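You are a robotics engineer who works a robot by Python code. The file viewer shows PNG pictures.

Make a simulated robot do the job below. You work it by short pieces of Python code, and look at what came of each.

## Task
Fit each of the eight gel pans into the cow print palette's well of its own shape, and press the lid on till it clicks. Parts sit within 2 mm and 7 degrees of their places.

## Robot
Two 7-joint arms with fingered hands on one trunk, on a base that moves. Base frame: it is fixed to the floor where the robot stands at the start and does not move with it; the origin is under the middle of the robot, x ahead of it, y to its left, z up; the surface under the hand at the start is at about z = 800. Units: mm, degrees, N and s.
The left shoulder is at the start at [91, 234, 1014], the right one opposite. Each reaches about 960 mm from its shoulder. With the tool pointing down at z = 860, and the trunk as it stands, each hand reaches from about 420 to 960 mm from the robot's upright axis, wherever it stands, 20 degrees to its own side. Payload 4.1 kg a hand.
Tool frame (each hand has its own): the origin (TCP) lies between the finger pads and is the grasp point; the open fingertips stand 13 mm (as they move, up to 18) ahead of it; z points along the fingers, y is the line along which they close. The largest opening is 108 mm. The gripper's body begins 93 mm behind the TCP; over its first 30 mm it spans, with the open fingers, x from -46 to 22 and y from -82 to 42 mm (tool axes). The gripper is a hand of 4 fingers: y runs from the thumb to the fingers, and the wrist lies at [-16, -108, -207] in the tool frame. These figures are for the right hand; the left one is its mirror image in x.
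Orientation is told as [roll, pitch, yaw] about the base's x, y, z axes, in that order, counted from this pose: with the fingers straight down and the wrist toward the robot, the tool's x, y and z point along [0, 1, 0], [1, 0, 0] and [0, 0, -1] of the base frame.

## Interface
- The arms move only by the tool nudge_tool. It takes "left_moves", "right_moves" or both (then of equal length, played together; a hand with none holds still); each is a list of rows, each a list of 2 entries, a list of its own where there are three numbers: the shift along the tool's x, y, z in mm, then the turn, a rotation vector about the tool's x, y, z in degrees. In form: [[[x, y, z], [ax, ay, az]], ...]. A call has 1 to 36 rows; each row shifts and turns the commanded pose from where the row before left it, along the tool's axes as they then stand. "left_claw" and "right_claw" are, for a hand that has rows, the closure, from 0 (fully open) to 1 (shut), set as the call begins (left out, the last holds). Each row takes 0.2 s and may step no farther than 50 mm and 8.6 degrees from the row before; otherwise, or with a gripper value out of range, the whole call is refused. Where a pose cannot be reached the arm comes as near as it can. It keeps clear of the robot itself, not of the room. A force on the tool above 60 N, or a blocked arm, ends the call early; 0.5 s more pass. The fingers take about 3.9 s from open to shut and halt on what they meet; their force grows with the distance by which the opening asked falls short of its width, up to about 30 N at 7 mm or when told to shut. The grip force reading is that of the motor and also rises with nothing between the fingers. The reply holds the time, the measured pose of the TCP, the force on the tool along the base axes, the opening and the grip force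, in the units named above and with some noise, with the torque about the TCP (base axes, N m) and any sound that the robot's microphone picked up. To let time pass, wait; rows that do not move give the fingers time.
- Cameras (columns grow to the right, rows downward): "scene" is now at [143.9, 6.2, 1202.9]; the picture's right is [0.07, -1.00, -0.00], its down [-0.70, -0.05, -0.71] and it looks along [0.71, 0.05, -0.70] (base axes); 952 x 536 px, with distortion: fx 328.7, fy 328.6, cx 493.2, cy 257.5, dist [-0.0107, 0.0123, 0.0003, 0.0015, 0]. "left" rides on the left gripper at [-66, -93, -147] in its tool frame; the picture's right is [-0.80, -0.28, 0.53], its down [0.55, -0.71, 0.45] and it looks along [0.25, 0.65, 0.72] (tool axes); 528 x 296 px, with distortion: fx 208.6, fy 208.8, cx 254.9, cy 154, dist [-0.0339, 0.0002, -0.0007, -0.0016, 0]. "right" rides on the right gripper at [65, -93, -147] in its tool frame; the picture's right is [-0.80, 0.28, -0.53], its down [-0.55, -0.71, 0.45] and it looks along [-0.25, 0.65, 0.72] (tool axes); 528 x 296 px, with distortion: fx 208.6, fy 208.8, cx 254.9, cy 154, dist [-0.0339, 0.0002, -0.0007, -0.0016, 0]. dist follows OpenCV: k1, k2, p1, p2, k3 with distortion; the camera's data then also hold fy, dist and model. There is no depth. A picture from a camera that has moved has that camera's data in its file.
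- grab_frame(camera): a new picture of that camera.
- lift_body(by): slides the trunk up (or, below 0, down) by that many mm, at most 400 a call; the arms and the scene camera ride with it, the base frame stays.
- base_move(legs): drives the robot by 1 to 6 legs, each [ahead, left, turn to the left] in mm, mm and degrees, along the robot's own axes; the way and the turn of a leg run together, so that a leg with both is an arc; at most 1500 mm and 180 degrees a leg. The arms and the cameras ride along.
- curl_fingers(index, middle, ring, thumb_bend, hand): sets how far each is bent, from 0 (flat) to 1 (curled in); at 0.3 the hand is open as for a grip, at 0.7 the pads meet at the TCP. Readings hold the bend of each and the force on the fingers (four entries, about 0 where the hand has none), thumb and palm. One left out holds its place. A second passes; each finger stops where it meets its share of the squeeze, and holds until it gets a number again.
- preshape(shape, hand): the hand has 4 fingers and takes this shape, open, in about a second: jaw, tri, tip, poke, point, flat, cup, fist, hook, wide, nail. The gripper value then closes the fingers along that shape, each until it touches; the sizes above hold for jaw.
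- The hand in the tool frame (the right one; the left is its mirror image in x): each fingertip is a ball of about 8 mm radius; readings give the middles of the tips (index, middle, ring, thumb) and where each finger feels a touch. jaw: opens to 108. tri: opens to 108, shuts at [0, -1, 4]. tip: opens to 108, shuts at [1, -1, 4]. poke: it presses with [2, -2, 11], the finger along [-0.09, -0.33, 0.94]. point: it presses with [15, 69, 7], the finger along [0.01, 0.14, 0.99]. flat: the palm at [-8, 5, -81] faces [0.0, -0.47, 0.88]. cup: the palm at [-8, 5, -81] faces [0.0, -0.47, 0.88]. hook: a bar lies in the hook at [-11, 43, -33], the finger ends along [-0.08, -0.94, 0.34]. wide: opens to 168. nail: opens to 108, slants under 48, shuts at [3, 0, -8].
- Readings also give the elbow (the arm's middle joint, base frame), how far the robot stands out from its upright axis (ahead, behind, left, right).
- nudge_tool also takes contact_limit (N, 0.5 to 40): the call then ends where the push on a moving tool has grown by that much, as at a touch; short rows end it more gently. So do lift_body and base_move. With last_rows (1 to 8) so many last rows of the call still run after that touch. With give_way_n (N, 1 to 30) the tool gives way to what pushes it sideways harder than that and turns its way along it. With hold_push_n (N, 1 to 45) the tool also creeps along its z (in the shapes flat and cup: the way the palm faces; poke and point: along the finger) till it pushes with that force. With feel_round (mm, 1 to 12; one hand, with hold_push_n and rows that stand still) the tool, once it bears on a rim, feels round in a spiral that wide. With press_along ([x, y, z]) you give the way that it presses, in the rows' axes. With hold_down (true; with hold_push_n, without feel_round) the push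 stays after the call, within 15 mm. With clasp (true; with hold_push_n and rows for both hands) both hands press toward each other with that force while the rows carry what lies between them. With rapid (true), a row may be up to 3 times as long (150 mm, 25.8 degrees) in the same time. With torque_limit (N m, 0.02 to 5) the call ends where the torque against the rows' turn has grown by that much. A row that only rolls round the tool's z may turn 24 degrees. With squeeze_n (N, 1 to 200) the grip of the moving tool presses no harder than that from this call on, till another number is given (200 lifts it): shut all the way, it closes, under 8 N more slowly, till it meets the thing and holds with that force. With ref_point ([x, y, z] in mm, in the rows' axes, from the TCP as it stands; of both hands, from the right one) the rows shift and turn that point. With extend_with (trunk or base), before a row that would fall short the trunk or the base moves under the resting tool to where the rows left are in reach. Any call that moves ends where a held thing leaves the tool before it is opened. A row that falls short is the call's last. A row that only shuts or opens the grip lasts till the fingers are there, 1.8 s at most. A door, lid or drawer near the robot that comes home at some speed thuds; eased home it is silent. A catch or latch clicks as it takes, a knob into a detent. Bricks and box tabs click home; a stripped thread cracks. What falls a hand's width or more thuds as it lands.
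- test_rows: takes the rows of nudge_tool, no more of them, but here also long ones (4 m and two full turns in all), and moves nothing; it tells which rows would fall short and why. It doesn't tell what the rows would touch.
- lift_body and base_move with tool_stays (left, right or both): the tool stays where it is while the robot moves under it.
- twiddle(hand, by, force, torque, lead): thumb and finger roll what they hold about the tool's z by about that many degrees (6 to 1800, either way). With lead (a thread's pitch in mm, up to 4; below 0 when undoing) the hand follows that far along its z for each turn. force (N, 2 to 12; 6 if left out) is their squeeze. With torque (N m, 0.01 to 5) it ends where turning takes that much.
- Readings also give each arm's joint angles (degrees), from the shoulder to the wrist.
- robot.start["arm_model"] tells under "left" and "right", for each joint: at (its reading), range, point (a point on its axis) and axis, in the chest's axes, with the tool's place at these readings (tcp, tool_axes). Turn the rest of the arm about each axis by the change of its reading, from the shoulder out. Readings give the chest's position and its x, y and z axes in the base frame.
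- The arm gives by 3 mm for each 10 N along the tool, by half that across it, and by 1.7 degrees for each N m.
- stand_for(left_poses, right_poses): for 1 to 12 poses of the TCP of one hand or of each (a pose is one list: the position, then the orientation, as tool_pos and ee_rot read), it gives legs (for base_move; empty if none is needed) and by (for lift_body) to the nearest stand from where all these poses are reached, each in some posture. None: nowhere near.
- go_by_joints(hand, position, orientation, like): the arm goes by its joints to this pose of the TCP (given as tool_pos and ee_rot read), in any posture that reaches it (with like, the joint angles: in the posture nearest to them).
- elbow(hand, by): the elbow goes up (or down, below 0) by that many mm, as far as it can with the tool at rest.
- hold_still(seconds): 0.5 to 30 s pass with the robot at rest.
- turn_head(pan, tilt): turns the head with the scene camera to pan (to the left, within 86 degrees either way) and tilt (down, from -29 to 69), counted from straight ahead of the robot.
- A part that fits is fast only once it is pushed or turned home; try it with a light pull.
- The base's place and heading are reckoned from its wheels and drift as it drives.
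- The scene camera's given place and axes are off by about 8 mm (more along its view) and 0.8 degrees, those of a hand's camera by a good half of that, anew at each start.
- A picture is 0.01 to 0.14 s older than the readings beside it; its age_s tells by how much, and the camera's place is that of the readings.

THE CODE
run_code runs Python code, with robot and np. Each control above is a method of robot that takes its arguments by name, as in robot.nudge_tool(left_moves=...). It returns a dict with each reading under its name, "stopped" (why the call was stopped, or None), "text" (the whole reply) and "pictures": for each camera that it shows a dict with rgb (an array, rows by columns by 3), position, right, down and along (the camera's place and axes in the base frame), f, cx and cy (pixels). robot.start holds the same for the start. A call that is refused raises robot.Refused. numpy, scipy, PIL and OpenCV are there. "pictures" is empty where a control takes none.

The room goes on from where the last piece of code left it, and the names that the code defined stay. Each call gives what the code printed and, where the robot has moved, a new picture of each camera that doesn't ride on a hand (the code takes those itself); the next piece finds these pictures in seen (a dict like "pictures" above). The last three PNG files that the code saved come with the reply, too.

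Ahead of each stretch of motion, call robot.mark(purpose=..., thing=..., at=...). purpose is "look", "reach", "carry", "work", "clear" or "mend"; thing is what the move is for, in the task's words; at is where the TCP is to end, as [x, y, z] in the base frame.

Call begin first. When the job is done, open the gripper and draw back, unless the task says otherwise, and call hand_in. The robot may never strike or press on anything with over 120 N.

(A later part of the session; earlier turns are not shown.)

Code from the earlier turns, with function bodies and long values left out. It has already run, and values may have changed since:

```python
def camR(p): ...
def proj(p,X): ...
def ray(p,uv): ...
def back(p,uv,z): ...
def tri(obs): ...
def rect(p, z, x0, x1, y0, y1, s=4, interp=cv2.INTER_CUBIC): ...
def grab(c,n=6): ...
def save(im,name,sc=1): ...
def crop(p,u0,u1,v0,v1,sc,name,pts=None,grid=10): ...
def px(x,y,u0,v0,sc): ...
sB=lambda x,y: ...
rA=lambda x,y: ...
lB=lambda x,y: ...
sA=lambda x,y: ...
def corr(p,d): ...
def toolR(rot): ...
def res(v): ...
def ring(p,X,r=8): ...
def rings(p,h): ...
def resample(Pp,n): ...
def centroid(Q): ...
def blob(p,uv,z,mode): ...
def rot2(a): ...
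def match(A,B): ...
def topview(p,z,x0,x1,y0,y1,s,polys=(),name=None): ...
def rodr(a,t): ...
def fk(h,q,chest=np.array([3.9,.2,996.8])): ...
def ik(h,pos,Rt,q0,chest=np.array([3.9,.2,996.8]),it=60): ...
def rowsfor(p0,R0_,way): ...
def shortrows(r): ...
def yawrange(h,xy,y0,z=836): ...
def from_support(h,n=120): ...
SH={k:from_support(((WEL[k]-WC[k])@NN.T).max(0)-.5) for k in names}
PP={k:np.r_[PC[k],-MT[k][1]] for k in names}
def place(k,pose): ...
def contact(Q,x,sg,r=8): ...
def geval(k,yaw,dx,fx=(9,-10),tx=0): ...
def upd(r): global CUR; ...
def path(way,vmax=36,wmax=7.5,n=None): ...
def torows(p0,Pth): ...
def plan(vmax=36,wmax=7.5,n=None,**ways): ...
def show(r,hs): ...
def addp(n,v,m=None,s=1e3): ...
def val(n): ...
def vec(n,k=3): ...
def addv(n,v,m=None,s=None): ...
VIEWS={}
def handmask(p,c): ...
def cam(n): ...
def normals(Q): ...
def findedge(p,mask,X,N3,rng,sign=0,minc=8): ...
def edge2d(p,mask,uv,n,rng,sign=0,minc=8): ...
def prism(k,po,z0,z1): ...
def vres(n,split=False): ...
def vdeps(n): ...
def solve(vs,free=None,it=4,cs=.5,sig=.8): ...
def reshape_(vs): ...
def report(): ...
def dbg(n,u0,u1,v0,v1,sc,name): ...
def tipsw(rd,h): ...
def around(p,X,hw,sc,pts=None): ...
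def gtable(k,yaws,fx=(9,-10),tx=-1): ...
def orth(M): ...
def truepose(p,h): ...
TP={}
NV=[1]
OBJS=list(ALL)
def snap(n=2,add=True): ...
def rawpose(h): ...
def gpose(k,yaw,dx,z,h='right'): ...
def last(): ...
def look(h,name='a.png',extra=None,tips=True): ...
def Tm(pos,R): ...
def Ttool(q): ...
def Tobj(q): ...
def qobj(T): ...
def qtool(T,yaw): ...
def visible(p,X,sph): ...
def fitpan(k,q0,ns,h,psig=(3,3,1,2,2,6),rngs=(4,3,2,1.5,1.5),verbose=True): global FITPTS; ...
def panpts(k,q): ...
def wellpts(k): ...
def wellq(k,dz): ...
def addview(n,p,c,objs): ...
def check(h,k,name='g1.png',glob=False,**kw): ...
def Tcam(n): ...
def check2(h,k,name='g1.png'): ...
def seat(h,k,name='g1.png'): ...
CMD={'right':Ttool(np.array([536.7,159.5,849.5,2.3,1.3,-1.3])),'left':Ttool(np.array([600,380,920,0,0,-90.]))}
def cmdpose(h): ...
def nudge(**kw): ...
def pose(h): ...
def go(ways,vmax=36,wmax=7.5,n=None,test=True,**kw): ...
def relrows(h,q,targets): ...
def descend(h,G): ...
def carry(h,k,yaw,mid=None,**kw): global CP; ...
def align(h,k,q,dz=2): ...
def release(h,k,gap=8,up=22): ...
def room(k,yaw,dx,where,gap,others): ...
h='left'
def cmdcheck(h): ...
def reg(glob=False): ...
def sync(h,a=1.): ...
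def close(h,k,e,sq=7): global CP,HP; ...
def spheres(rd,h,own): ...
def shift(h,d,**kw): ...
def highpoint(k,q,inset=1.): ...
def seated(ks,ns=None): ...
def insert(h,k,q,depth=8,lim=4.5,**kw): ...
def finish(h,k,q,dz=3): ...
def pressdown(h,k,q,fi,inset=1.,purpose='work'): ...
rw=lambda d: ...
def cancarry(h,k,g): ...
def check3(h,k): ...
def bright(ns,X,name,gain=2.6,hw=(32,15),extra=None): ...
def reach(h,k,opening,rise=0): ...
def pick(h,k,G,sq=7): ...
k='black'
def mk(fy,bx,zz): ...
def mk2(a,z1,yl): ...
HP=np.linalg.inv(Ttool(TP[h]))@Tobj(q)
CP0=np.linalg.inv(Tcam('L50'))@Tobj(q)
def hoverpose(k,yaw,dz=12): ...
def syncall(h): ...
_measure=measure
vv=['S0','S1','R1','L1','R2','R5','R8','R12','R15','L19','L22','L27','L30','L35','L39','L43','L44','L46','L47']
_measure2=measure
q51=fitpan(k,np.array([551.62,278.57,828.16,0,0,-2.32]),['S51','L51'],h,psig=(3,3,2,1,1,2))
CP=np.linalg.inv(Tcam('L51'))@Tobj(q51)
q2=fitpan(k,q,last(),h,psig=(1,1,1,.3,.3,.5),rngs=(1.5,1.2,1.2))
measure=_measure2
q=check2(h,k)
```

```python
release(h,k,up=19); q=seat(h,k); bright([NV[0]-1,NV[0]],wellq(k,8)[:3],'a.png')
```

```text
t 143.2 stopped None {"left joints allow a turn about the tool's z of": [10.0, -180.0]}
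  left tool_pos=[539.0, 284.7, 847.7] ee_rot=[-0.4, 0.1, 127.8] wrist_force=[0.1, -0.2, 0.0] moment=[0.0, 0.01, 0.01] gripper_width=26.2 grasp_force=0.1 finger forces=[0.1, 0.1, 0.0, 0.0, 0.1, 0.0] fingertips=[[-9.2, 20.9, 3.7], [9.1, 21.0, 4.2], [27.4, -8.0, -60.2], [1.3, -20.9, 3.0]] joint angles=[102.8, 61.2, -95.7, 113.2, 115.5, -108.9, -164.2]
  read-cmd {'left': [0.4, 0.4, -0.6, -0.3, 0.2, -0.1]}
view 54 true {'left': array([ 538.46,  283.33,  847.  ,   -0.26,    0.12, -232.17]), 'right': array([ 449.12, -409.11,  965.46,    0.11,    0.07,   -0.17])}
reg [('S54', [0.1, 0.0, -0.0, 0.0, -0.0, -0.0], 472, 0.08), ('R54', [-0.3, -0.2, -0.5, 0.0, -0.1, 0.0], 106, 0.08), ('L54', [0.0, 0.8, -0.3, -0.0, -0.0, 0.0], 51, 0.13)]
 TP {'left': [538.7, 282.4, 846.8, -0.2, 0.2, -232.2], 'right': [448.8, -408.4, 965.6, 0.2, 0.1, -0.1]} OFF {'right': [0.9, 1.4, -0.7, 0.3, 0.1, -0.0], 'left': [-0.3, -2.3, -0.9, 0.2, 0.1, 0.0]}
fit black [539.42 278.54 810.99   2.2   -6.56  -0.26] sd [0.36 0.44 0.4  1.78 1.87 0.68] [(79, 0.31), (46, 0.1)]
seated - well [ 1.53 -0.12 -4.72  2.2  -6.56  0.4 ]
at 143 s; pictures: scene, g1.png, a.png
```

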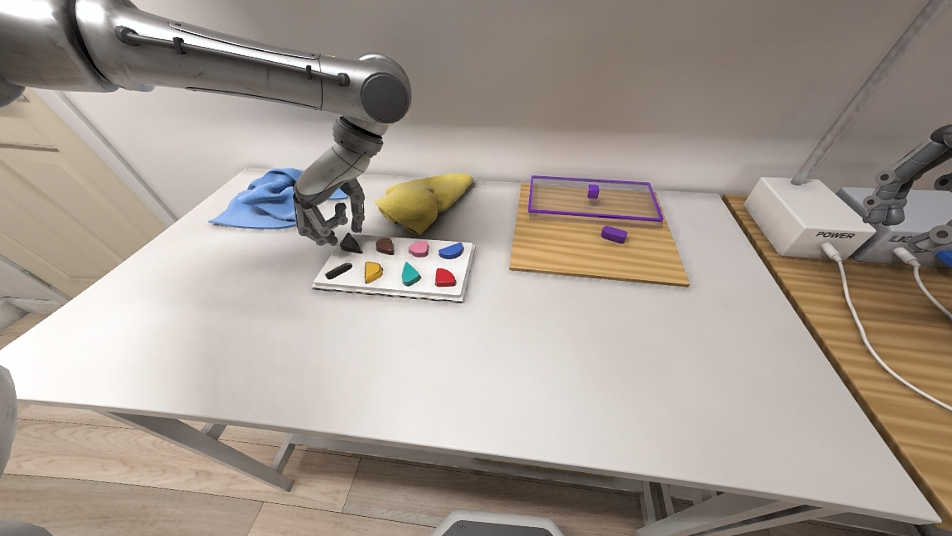

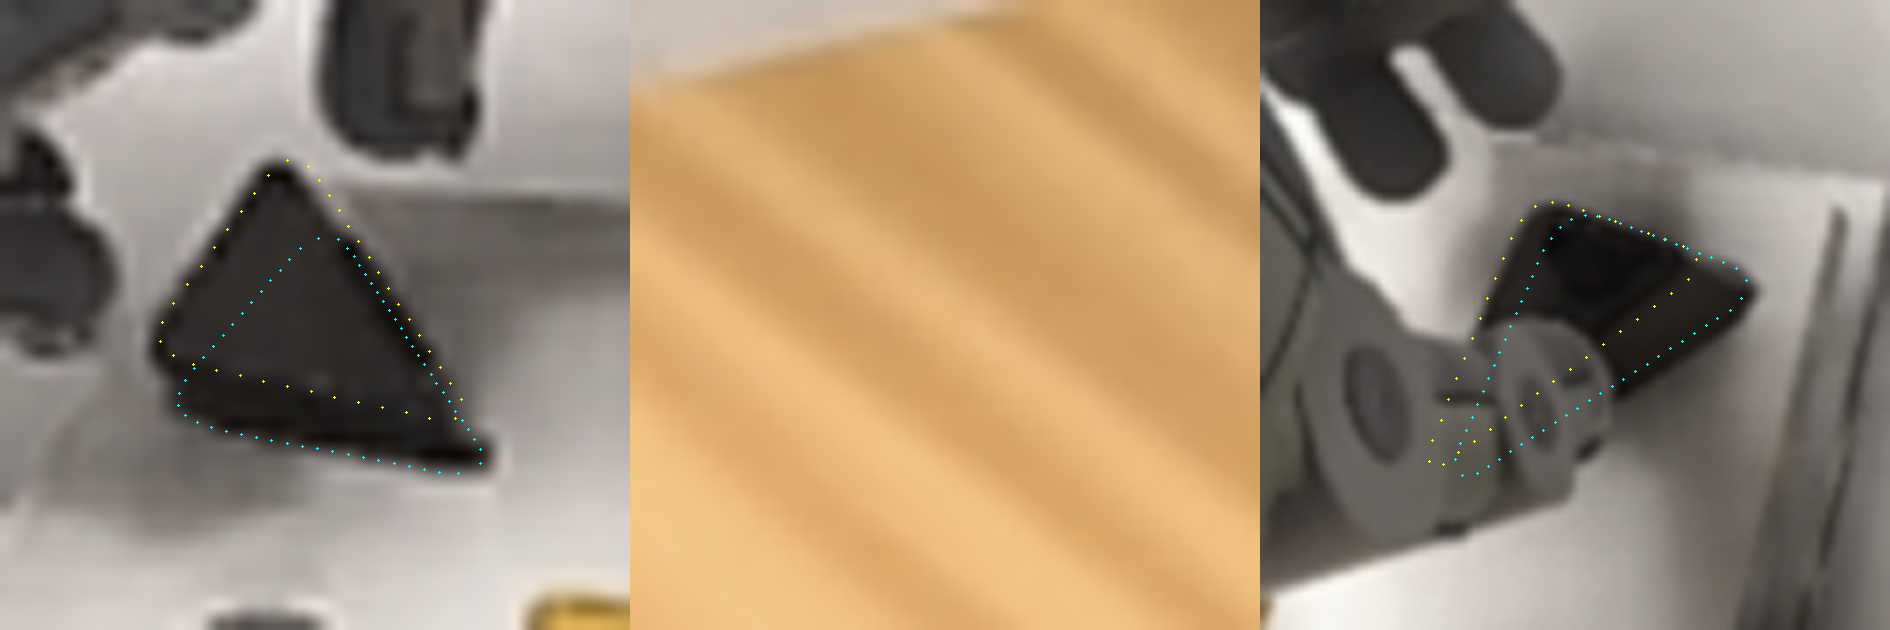

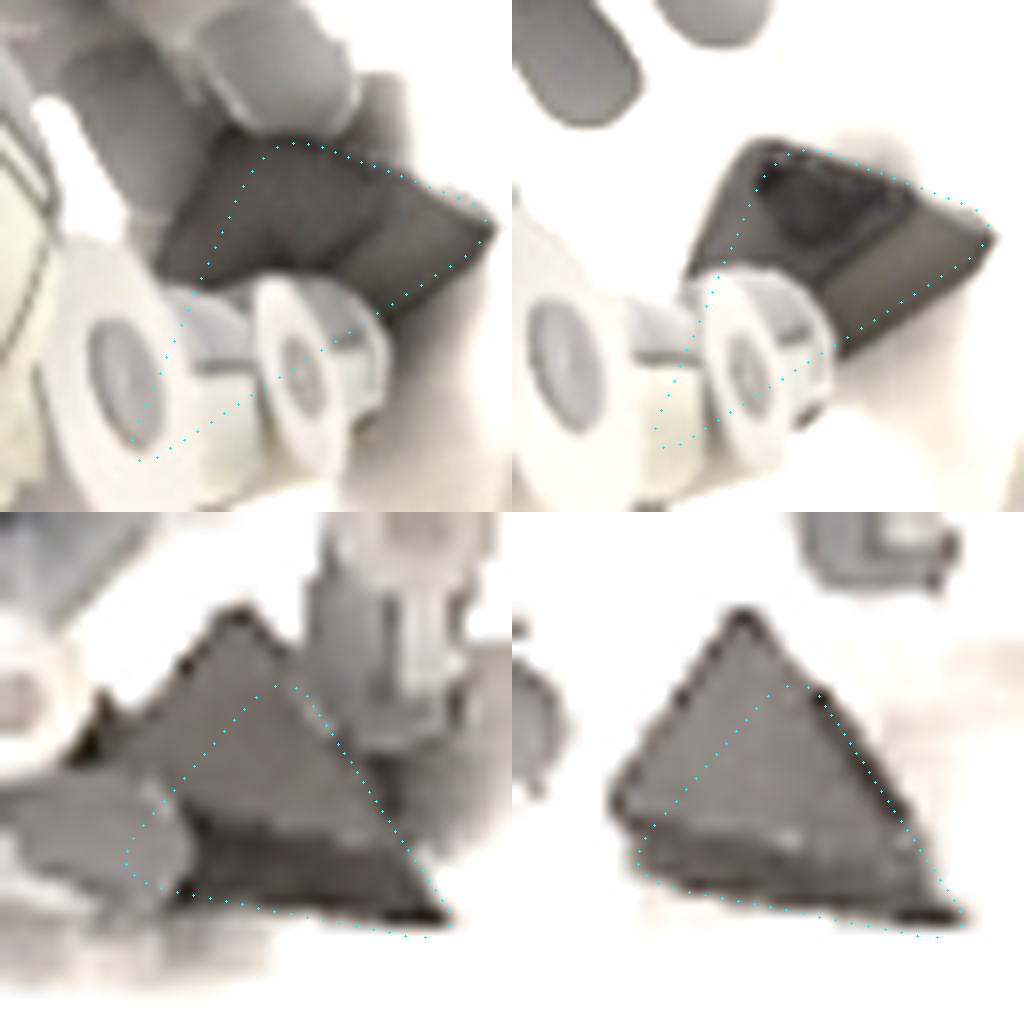

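```python
q=wellq(k,-4.4)+[.8,.3,0,2.6,-6.5,0]
q=pressdown(h,k,q,3,7); bright([NV[0]-1,NV[0]],wellq(k,8)[:3],'a.png')
```

```text
[551.9607877  284.06824987 829.73273538] [ 540.14877558  301.35489655  844.25733722    0.04468566   -0.07023228 -232.0888161 ]
t 144.3 stopped None {"left joints allow a turn about the tool's z of": [10.0, -180.0]}
  left tool_pos=[540.8, 303.1, 844.9] ee_rot=[-0.3, 0.1, 127.8] wrist_force=[-0.3, 0.1, 0.6] moment=[-0.02, -0.02, 0.02] gripper_width=26.2 grasp_force=0.2 finger forces=[0.1, 0.1, 0.1, 0.0, 0.0, 0.1] fingertips=[[-9.2, 20.9, 3.7], [9.1, 21.0, 4.2], [27.4, -8.0, -60.2], [1.3, -20.9, 3.0]] joint angles=[101.8, 63.3, -96.0, 113.4, 113.8, -109.2, -166.1]
  read-cmd {'left': [0.3, -0.6, -0.3, -0.2, 0.2, -0.1]}
t 146.4 stopped stopped in row 8 (left hand): the force on the tool changed by as much as was asked; the commanded pose now lies on the row's line, as far along as the tool got {'left_touch': [None, None, None, [-3.2, -24.0, 13.3]], "left joints allow a turn about the tool's z of": [10.0, -180.0], 'stopped in row 8 (left hand)': "the force on the tool changed by as much as was asked; the commanded pose now lies on the row's line, as far along as the tool got"}
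  left tool_pos=[539.9, 303.9, 836.0] ee_rot=[-0.3, 0.3, 127.8] wrist_force=[-0.4, -0.2, 3.1] moment=[-0.05, -0.08, 0.01] gripper_width=24.1 grasp_force=0.1 finger forces=[0.1, 0.0, 0.1, 0.1, 3.3, 0.0] fingertips=[[-9.2, 20.9, 3.7], [9.1, 21.0, 4.2], [27.4, -8.0, -60.2], [1.3, -20.9, 3.0]] joint angles=[100.8, 63.3, -96.0, 113.8, 112.8, -108.5, -165.8]
  read-cmd {'left': [-1.1, 0.0, 0.0, -0.2, 0.4, -0.1]}
view 55 true {'left': array([ 540.5 ,  303.77,  836.73,   -0.33,    0.24, -232.21]), 'right': array([ 448.94, -409.18,  965.46,    0.11,    0.07,   -0.17])}
reg [('S55', [0.1, -0.0, 0.0, 0.0, -0.0, 0.0], 470, 0.08), ('R55', [-0.3, -0.1, -0.5, 0.0, -0.1, 0.0], 106, 0.08), ('L55', [-0.4, 0.4, 0.6, -0.0, -0.0, -0.0], 47, 0.06)]
 TP {'left': [539.8, 303.4, 836.3, -0.3, 0.2, -232.2], 'right': [448.6, -408.5, 965.5, 0.2, 0.1, -0.1]} OFF {'right': [0.9, 1.4, -0.7, 0.3, 0.1, -0.0], 'left': [-0.1, -0.5, 0.3, -0.0, -0.1, 0.0]}
fit black [538.04 278.73 814.4    0.15  -1.33   0.17] sd [0.9  0.76 0.97 3.33 3.24 1.23] [(49, 0.05)]
seated - well [ 0.15  0.07 -1.31  0.15 -1.33  0.82]
at 146 s; pictures: scene, g1.png, a.png
```

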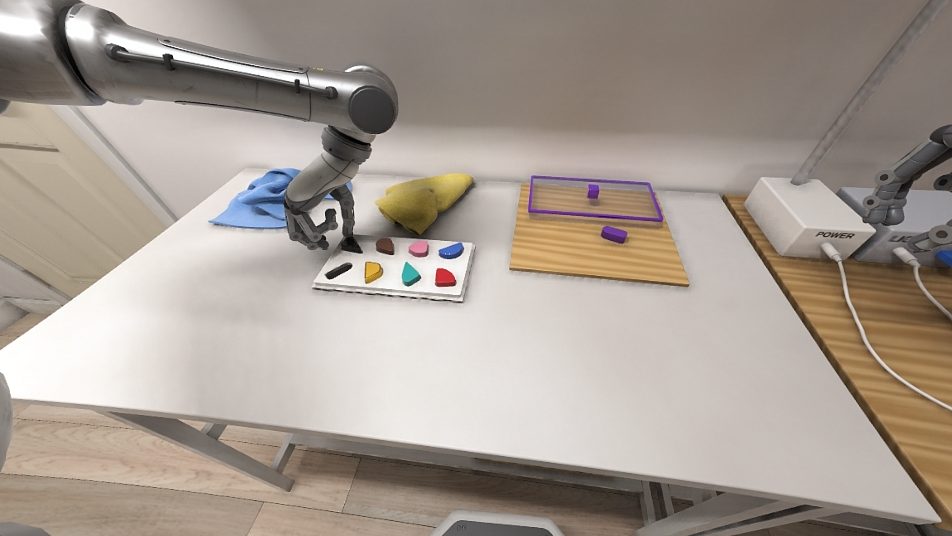

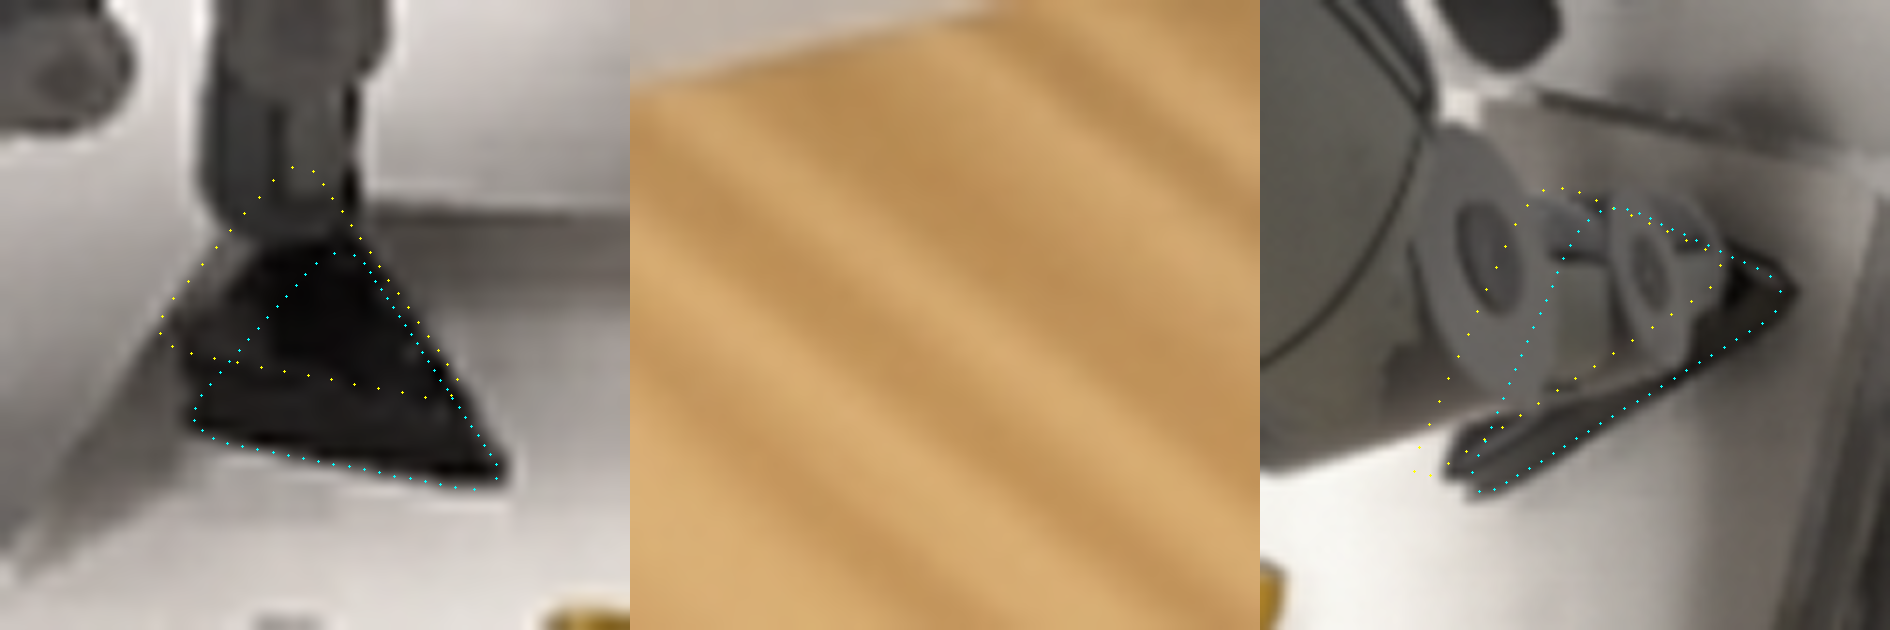

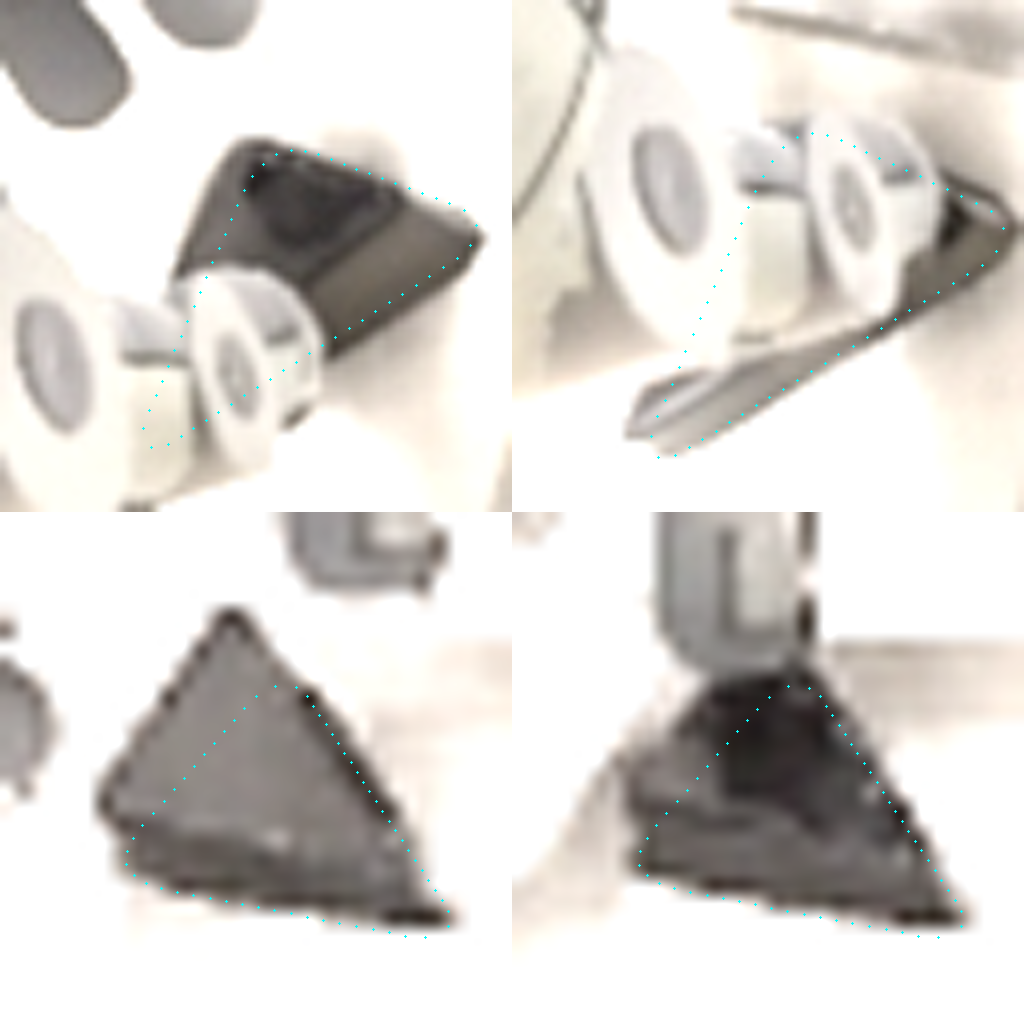

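```python
syncall(h); k='purple'; PP[k]=vec('P'+k); gtable(k,range(-120,-106,2),(-9,10),1)
G=reach(h,k,52,rise=16); seated(['yellow','brown','black'])
if cancarry(h,k,G): q=pick(h,k,G,7.9)
```

```text
purple -120 13 dx 0.0 [28, -23, -6] [26.3, 26.6, -28.9]
purple -118 14 dx 0.0 [28, -22, -6] [26.5, 26.5, -29.0]
purple -116 8 dx 0.0 [23, -24, -3] [26.7, 26.5, -29.0]
purple -114 8 dx 0.0 [24, -26, -3] [26.8, 26.4, -29.1]
purple -112 8 dx 1.0 [27, -23, 2] [26.4, 26.7, -29.0]
purple -110 11 dx 1.0 [21, -28, 2] [26.5, 26.6, -29.0]
purple -108 12 dx 1.0 [22, -28, 5] [26.5, 26.4, -28.9]
t 150.7 stopped None {"left joints allow a turn about the tool's z of": [40.0, -50.0]}
  left tool_pos=[598.9, -170.8, 852.0] ee_rot=[-0.4, 0.1, -113.0] wrist_force=[0.3, 0.7, -0.5] moment=[0.04, 0.01, -0.01] gripper_width=50.4 grasp_force=0.2 finger forces=[0.1, 0.0, 0.0, 0.0, 0.0, 0.1] fingertips=[[-9.7, 33.3, 3.9], [9.3, 33.6, 4.9], [27.4, -8.0, -60.2], [3.5, -34.4, 3.5]] joint angles=[105.8, 21.9, -86.5, 73.2, 138.5, -57.6, -52.9]
  read-cmd {'left': [4.5, 0.4, -1.9, -0.4, 0.2, 0.0]}
view 56 true {'left': array([ 598.63, -171.18,  851.37,   -0.36,    0.26, -112.9 ]), 'right': array([ 449.16, -409.  ,  965.49,    0.1 ,    0.06,   -0.15])}
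reg [('S56', [-0.0, 0.0, 0.0, -0.0, -0.0, -0.0], 455, 0.07), ('R56', [-0.3, -0.0, -0.7, 0.1, -0.1, 0.0], 67, 0.08), ('L56', [0.1, -0.4, -1.0, 0.0, 0.0, -0.1], 128, 0.06)]
 TP {'left': [598.1, -170.5, 852.1, -0.5, 0.2, -112.9], 'right': [448.7, -408.3, 965.7, 0.2, 0.1, -0.1]} OFF {'right': [0.7, 1.4, -0.6, 0.3, 0.1, 0.0], 'left': [-0.8, 0.3, 0.1, -0.1, 0.1, 0.1]}
seated yellow [ 0.09 -0.15 -5.02 -0.36  2.95  0.52] {'S56': 75, 'R56': 0, 'L56': 0}
seated brown [ 0.11 -0.23 -6.12  0.42 -0.11 -0.35] {'S56': 52, 'R56': 0, 'L56': 0}
seated black [ 0.04 -0.08 -5.83  0.81  1.09  0.59] {'S56': 79, 'R56': 0, 'L56': 0}
[ 483.  278.  832.    0.    0. -222.] every row is in reach
t 152.0 stopped None {"left joints allow a turn about the tool's z of": [50.0, -50.0]}
  left tool_pos=[596.2, -171.5, 825.1] ee_rot=[-0.2, 0.2, -112.9] wrist_force=[0.2, 0.6, -0.6] moment=[0.0, -0.03, 0.0] gripper_width=50.4 grasp_force=0.0 finger forces=[0.0, 0.0, 0.1, 0.0, 0.0, 0.0] fingertips=[[-9.7, 33.3, 3.9], [9.3, 33.6, 4.9], [27.4, -8.0, -60.2], [3.5, -34.4, 3.5]] joint angles=[104.4, 21.3, -88.4, 74.1, 138.2, -54.9, -53.8]
  read-cmd {'left': [0.8, 0.4, -1.4, -0.3, 0.3, 0.2]}
view 57 true {'left': array([ 596.53, -172.36,  824.37,   -0.31,    0.3 , -112.93]), 'right': array([ 448.96, -409.18,  965.48,    0.11,    0.06,   -0.16])}
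reg [('S57', [0.0, -0.0, 0.1, 0.0, -0.0, 0.0], 453, 0.08), ('R57', [-0.3, -0.1, -0.7, 0.1, -0.0, 0.0], 50, 0.08), ('L57', [-0.5, -0.2, -1.2, 0.1, 0.0, -0.1], 125, 0.06)]
 TP {'left': [596.5, -172.0, 825.6, -0.4, 0.2, -112.9], 'right': [448.6, -408.5, 965.9, 0.2, 0.0, -0.1]} OFF {'right': [0.8, 1.4, -0.4, 0.3, 0.0, -0.0], 'left': [0.3, -0.5, 0.5, -0.2, 0.0, -0.0]}
grasp err [-1.97  0.35  1.03  0.39 -0.24 -0.07]
t 154.1 stopped None {'left_mean force': [-0.19, -0.17, 0.18], 'left_touch': [[-6.8, 21.1, 4.0], [6.5, 21.1, 3.6], None, [0.2, -20.4, 3.5]], 'right_mean force': [-0.04, -0.07, -0.02], "left joints allow a turn about the tool's z of": [50.0, -50.0]}
  left tool_pos=[595.8, -172.0, 824.6] ee_rot=[-0.2, 0.2, -112.9] wrist_force=[-0.3, 0.5, 0.6] moment=[-0.03, -0.01, -0.03] gripper_width=35.9 grasp_force=7.9 finger forces=[4.1, 3.4, 0.0, 0.0, 6.8, 0.1] fingertips=[[-9.4, 25.4, 4.0], [8.6, 26.2, 4.4], [26.8, -6.5, -70.5], [1.8, -26.5, 2.6]] joint angles=[104.5, 21.3, -88.4, 74.4, 138.2, -54.8, -53.7]
  read-cmd {'left': [2.1, -0.7, -2.8, -0.3, 0.3, 0.2]}
view 58 true {'left': array([ 595.02, -172.55,  825.05,   -0.33,    0.29, -112.95]), 'right': array([ 449.03, -409.18,  965.36,    0.11,    0.07,   -0.17])}
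reg [('S58', [0.0, -0.0, 0.0, 0.0, -0.0, 0.0], 388, 0.08), ('R58', [0.1, -0.1, -0.0, 0.0, 0.0, 0.0], 23, 0.16), ('L58', [-0.3, -0.1, -0.8, 0.0, -0.0, -0.0], 75, 0.06)]
 TP {'left': [595.1, -172.3, 825.9, -0.3, 0.3, -112.9], 'right': [449.1, -409.2, 965.5, 0.1, 0.1, -0.2]} OFF {'right': [1.3, 0.8, -0.7, 0.2, 0.1, -0.1], 'left': [-0.7, -0.3, 1.3, -0.1, 0.1, -0.0]}
fit purple [ 594.79 -172.56  810.62   -1.12   -1.09  109.35] sd [0.12 0.16 0.18 0.83 0.71 0.57] [(106, 0.1), (57, 0.4), (103, 0.1)]
moved by [-0.11  0.24  0.22 -1.12 -1.09  0.15]
at 154 s; pictures: scene, g1.png
```

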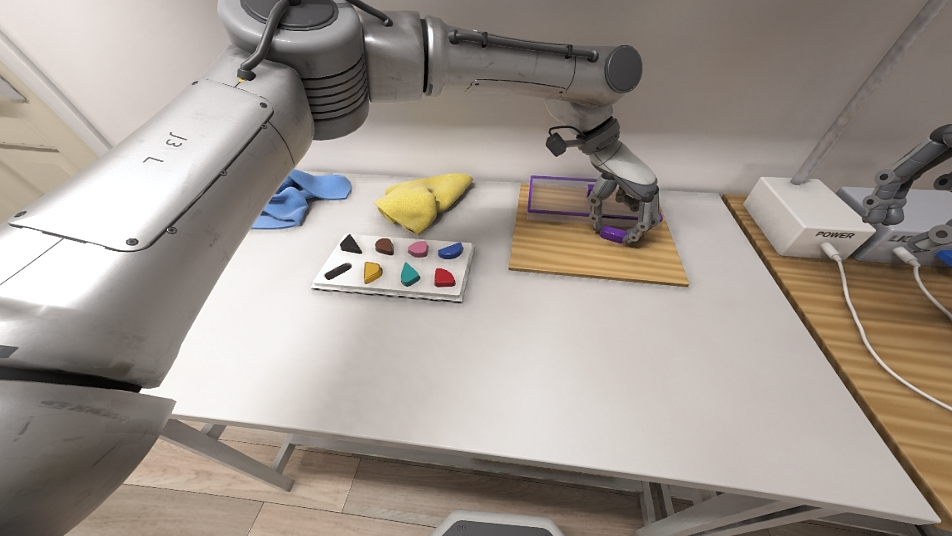

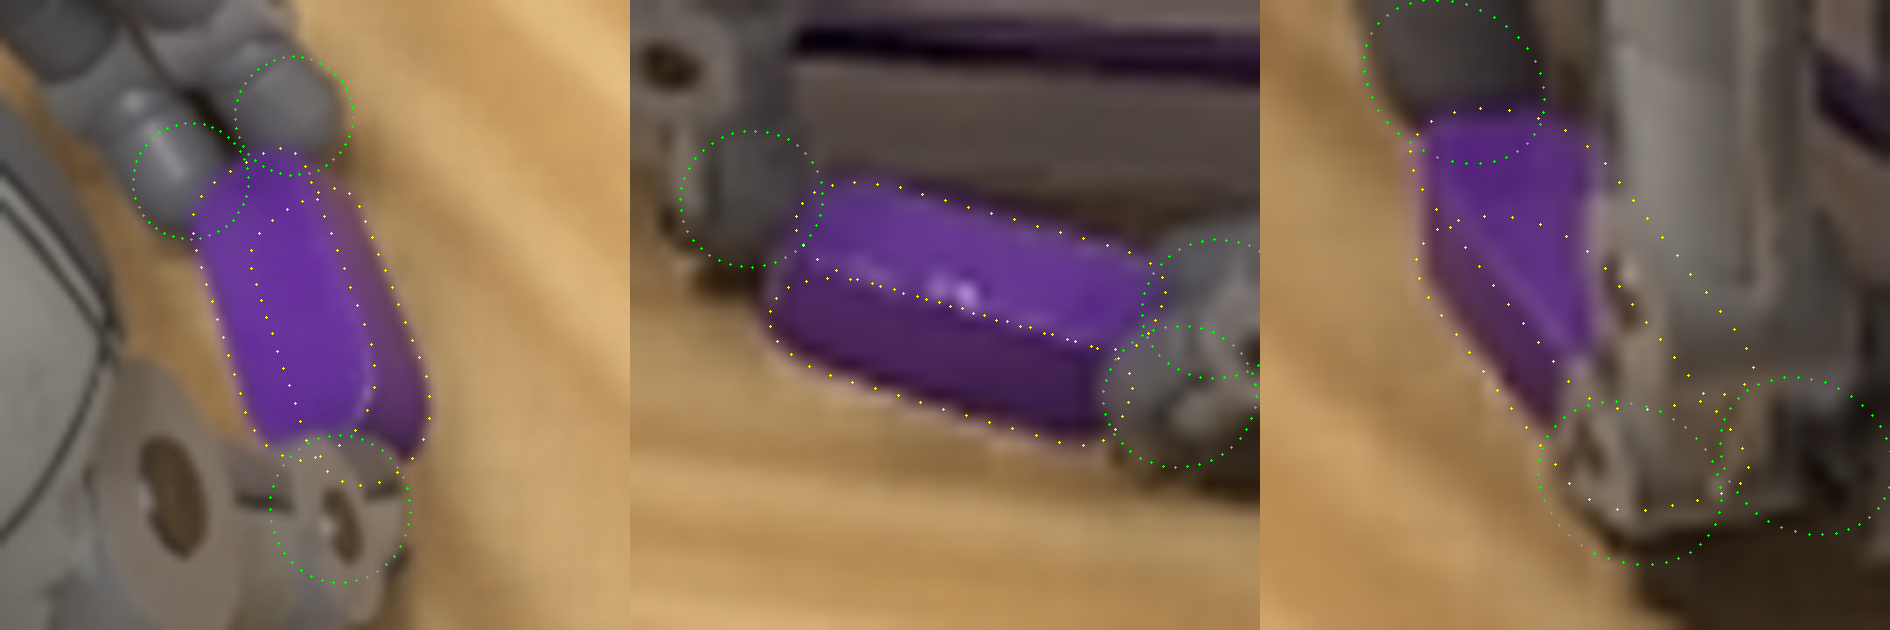

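```python
addp('zi',val('hp')-6,None,.1); TARGET=[None]
def measure(n,rng=2.5):
    _measure2(n,rng); V=VIEWS[n]; p=cam(n)
    if V['c']=='scene': return
    for o in V['objs']:
        if o[0]!='I': continue
        kk=o[1:]; po=vec('W'+kk); R=rot2(po[2]); cl=R.T@(p['position'][:2]-po[:2]); Q=SH[kk][::2]; N=normals(SH[kk])[::2]
        v=cl-Q; f=(v*N).sum(1)/np.linalg.norm(v,axis=1); tg=kk==TARGET[0]; f=f>.15 if tg else f<-.1; Q=Q[f]; N=N[f]
        if not len(Q) or kk=='yellow': continue
        dil,z1=('clr','zero') if tg else('zero','zi')
        X=np.c_[(Q+val(dil)*N)@R.T+po[:2],np.full(len(Q),val('zd')+val(z1))]
        uv,ok_,s_,sc=findedge(p,V['mask'],X,np.c_[N@R.T,np.zeros(len(Q))],rng,1)
        if ok_.sum()>2: V['E'].append(dict(o='W'+kk,Q=Q[ok_],N=N[ok_],dil=dil,z0='zd',z1=z1,uv=uv[ok_],sg=s_[ok_],sc=sc[ok_],w=1 if tg else .5,d=ray(p,uv[ok_])@camR(p).T))
TARGET[0]=k
def hoverpose(k,yaw,dz=10): return qtool(Tobj(wellq(k,dz))@np.linalg.inv(HP),yaw)
q=carry(h,k,-222); seated(['yellow']); dbg('L'+str(NV[0]),150,450,100,296,5,'b.png');
```

```text
hover [ 481.5  277.6  840.9   -1.8    0.9 -222.1]
t 158.2 stopped None {'left_touch': [[-7.3, 20.8, 4.2], [7.1, 20.6, 3.8], None, [0.8, -19.8, 2.7]], "left joints allow a turn about the tool's z of": [30.0, -170.0]}
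  left tool_pos=[479.0, 278.5, 842.7] ee_rot=[-1.5, 0.5, 137.9] wrist_force=[0.3, 0.1, 0.0] moment=[0.02, 0.0, 0.0] gripper_width=35.8 grasp_force=7.6 finger forces=[3.7, 3.1, 0.0, 0.0, 6.9, 0.0] fingertips=[[-9.7, 25.6, 4.8], [8.6, 26.2, 4.4], [27.0, -5.1, -70.8], [1.8, -26.5, 2.6]] joint angles=[103.4, 65.6, -94.7, 123.0, 122.6, -105.1, -148.3]
  read-cmd {'left': [-2.8, 0.7, 4.1, 0.3, -0.5, -0.1]}
view 59 true {'left': array([ 476.95,  278.94,  841.73,   -1.58,    0.56, -222.05]), 'right': array([ 449.23, -408.99,  965.46,    0.11,    0.07,   -0.16])}
reg [('S59', [0.0, -0.0, 0.1, 0.0, 0.0, 0.0], 322, 0.09), ('R59', [-0.0, 0.0, 0.0, -0.0, -0.0, 0.0], 44, 0.12), ('L59', [-0.1, 0.2, -1.1, 0.0, 0.0, 0.0], 92, 0.17)]
 TP {'left': [477.6, 278.5, 842.5, -1.6, 0.6, -222.1], 'right': [449.2, -409.0, 965.4, 0.1, 0.1, -0.2]} OFF {'right': [1.2, 0.7, -0.9, 0.2, 0.1, -0.1], 'left': [-1.4, -0.0, -0.2, -0.1, 0.1, 0.0]}
fit purple [478.19 279.73 826.93   1.03  -1.21   0.49] sd [0.16 0.14 0.14 0.81 0.83 0.46] [(86, 0.13), (100, 0.1)]
pan - well [-3.5   1.57 11.31  1.03 -1.21  0.26]
pred [-3.87  0.92 11.61  0.06  0.33 -0.02]
seated yellow [-0.35 -0.16 -5.99 -0.03  5.59 -1.53] {'S59': 75, 'R59': 0, 'L59': 22}
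at 158 s; pictures: scene, g1.png, b.png
```

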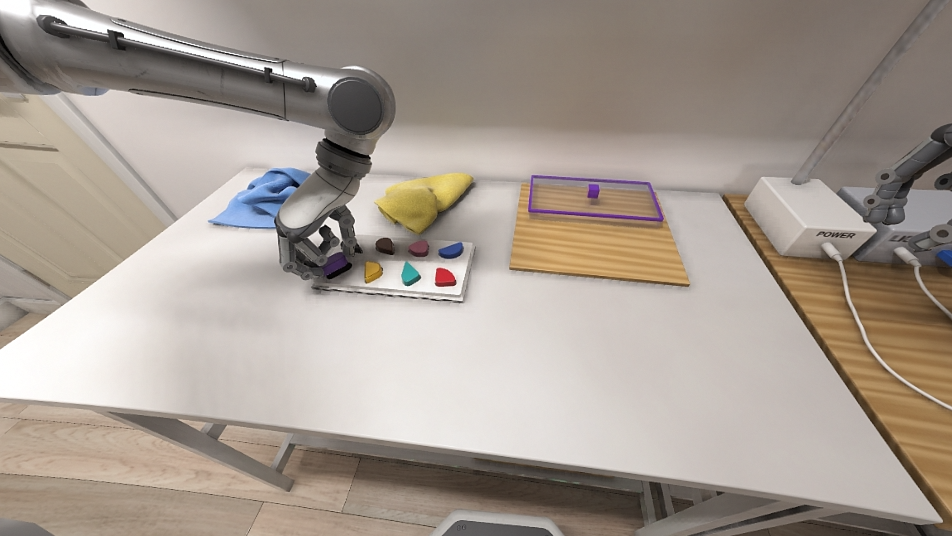

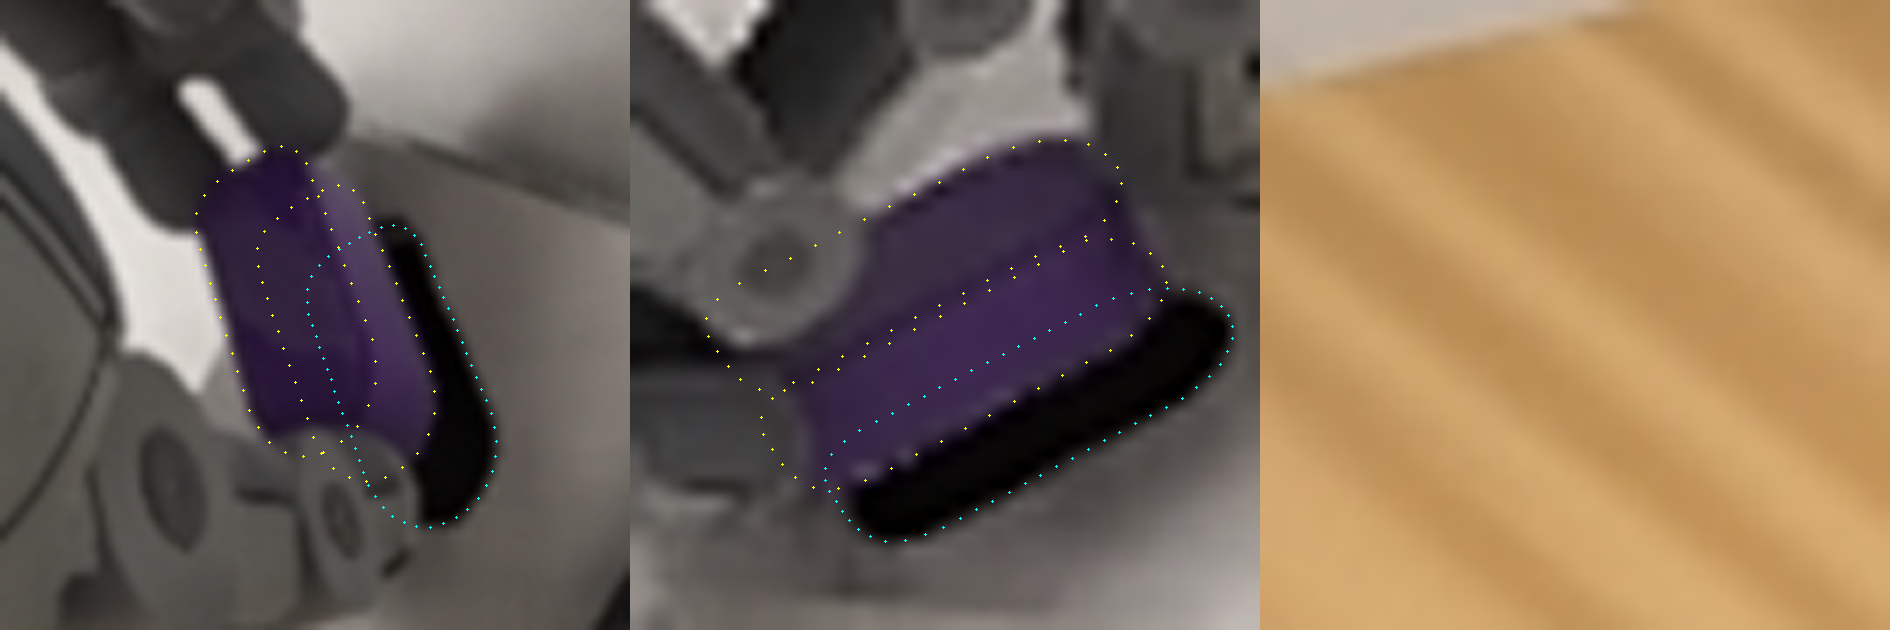

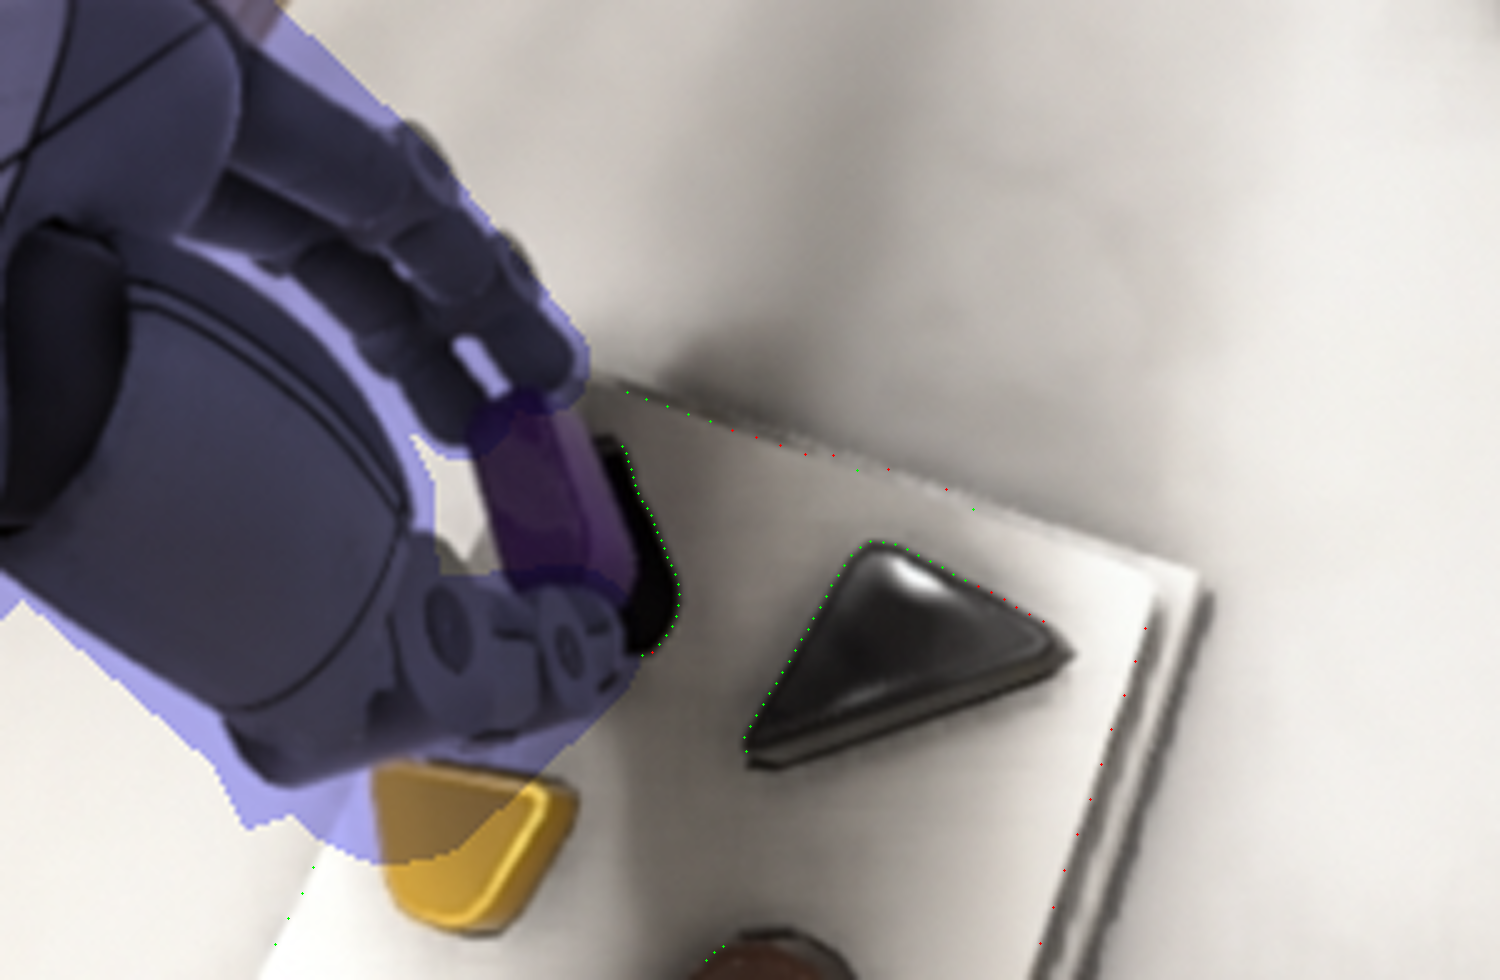

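```python
sync(h,.85); align(h,k,q,4); q,q2=check3(h,k)
```

```text
t 159.3 stopped None {'left_touch': [[-7.3, 20.3, 4.1], [7.2, 21.1, 3.8], None, [-0.3, -20.9, 2.8]], "left joints allow a turn about the tool's z of": [30.0, -180.0]}
  left tool_pos=[483.1, 278.1, 836.4] ee_rot=[-0.4, 0.0, 137.5] wrist_force=[-0.2, -0.3, -0.4] moment=[0.0, -0.03, 0.01] gripper_width=35.8 grasp_force=7.8 finger forces=[3.6, 3.1, 0.0, 0.0, 6.6, 0.0] fingertips=[[-9.7, 25.6, 4.8], [8.6, 26.2, 4.4], [27.0, -5.1, -70.8], [1.8, -26.5, 2.6]] joint angles=[102.4, 64.6, -94.7, 121.4, 122.4, -105.2, -149.8]
  read-cmd {'left': [0.4, 1.0, 1.0, 0.2, -0.4, -0.2]}
view 60 true {'left': array([ 482.48,  276.66,  835.23,   -0.4 ,    0.13, -222.47]), 'right': array([ 448.95, -408.91,  965.58,    0.1 ,    0.06,   -0.17])}
reg [('S60', [0.0, -0.0, 0.1, 0.0, -0.0, 0.0], 324, 0.09), ('R60', [-0.1, 0.1, 0.0, -0.0, -0.0, -0.0], 43, 0.1), ('L60', [-0.9, 0.0, -0.7, 0.0, 0.0, 0.0], 97, 0.23)]
 TP {'left': [482.2, 276.2, 836.2, -0.4, 0.1, -222.5], 'right': [448.8, -408.9, 965.5, 0.1, 0.1, -0.2]} OFF {'right': [1.0, 0.8, -0.9, 0.2, 0.1, -0.1], 'left': [-0.9, -1.9, -0.2, 0.0, 0.1, -0.0]}
pan - well [ 0.77 -0.87  5.    0.45 -0.07 -0.19]
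fit purple [482.2  277.25 820.43   0.42  -0.16   0.17] sd [0.14 0.11 0.15 0.28 0.28 0.31] [(89, 0.16), (101, 0.08)]
direct [ 0.5  -0.91  4.81  0.42 -0.16 -0.07]
at 159 s; pictures: scene, g1.png
```

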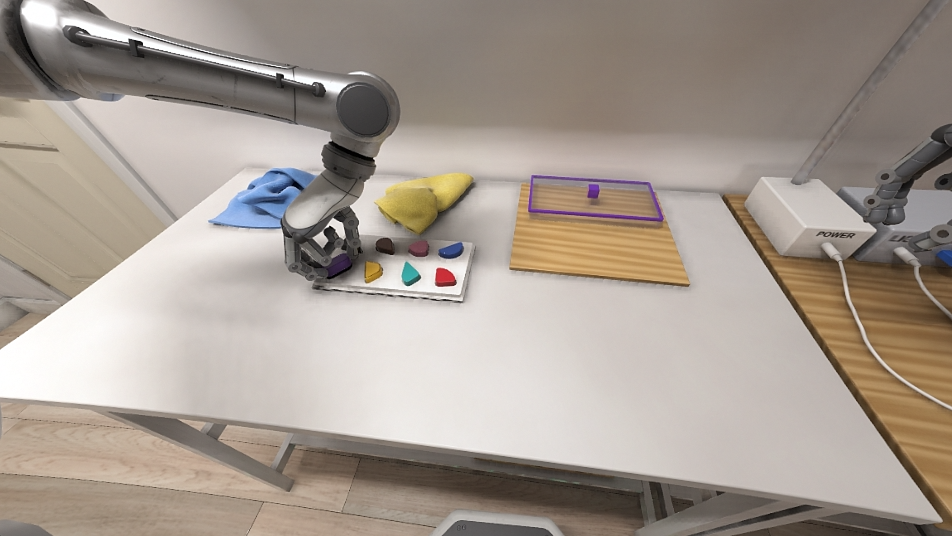

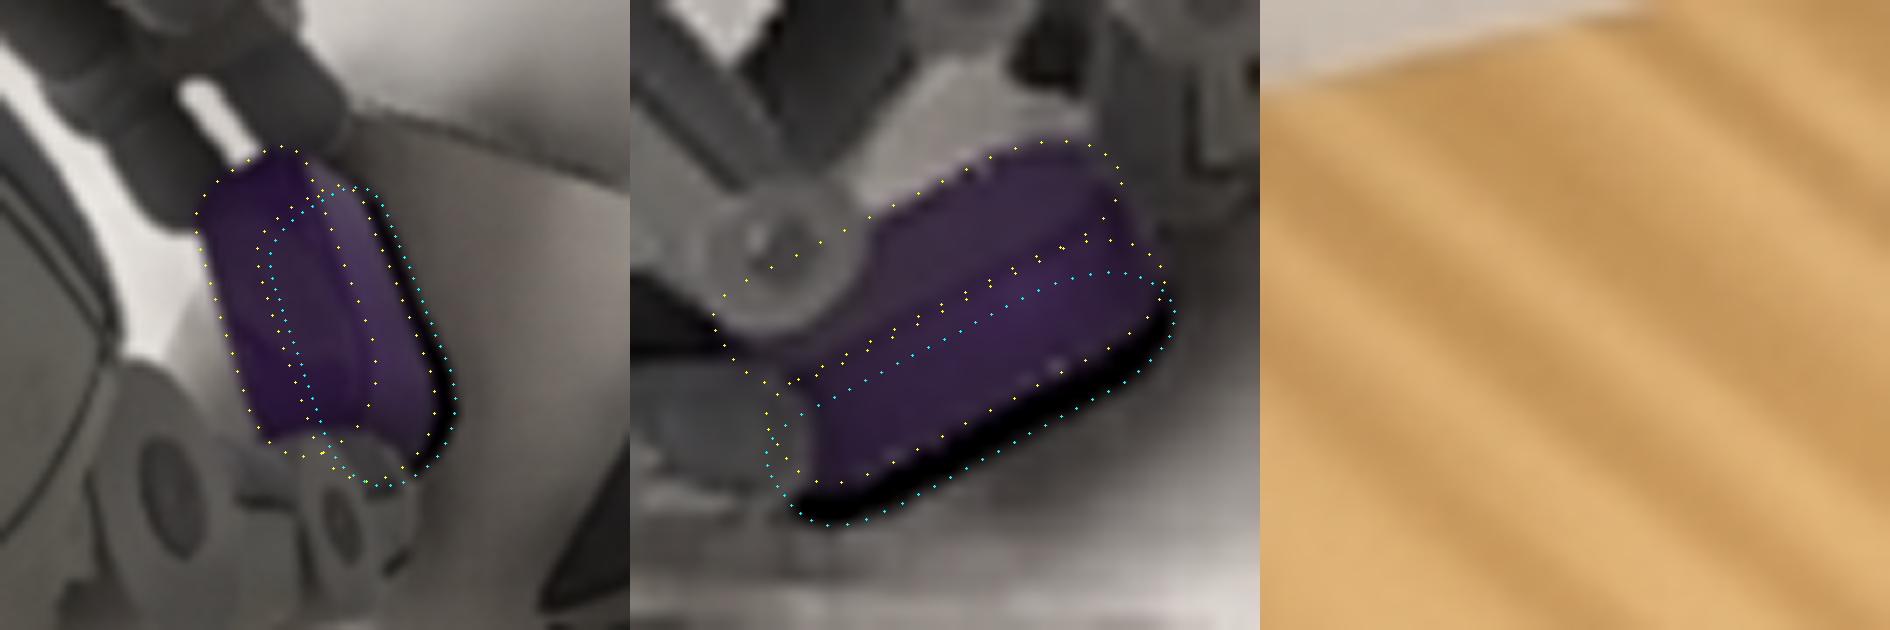

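```python
insert(h,k,q2); TARGET[0]=None; OBJS.remove('Ipurple'); q=check2(h,k)
```

```text
t 161.8 stopped stopped in row 10 (left hand): the force on the tool changed by as much as was asked; the commanded pose now lies on the row's line, as far along as the tool got {'left_touch': [[-6.9, 19.8, 3.6], [7.1, 19.9, 4.1], None, [0.4, -19.9, 3.1]], "left joints allow a turn about the tool's z of": [30.0, -180.0], 'stopped in row 10 (left hand)': "the force on the tool changed by as much as was asked; the commanded pose now lies on the row's line, as far along as the tool got"}
  left tool_pos=[484.0, 278.5, 827.4] ee_rot=[-0.4, 0.1, 137.5] wrist_force=[-1.2, -0.2, 0.8] moment=[0.0, 0.0, 0.02] gripper_width=36.8 grasp_force=7.8 finger forces=[4.7, 3.8, 0.0, 0.1, 7.1, 0.0] fingertips=[[-8.2, 26.5, 4.2], [8.6, 26.2, 4.4], [27.0, -5.1, -70.8], [1.8, -26.5, 2.6]] joint angles=[101.4, 64.4, -94.8, 121.7, 121.4, -104.7, -149.6]
  read-cmd {'left': [1.8, 0.5, 0.0, 0.2, -0.3, -0.2]}
view 61 true {'left': array([ 482.42,  276.93,  828.  ,   -0.45,    0.12, -222.41]), 'right': array([ 449.01, -409.01,  965.56,    0.1 ,    0.07,   -0.18])}
reg [('S61', [0.0, 0.0, 0.1, 0.0, -0.0, -0.0], 320, 0.08), ('R61', [-0.1, 0.2, 0.0, -0.0, -0.0, -0.0], 43, 0.11), ('L61', [-0.5, 0.3, -0.5, 0.0, 0.0, 0.0], 75, 0.2)]
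 TP {'left': [482.4, 276.4, 828.5, -0.4, 0.1, -222.4], 'right': [448.8, -409.0, 965.4, 0.1, 0.1, -0.2]} OFF {'right': [1.0, 0.8, -0.9, 0.2, 0.1, -0.1], 'left': [-1.6, -2.1, 1.1, -0.0, 0.0, 0.1]}
pan - well [ 0.95 -0.66 -2.71  0.48 -0.11 -0.11]
at 162 s; pictures: scene, g1.png
```

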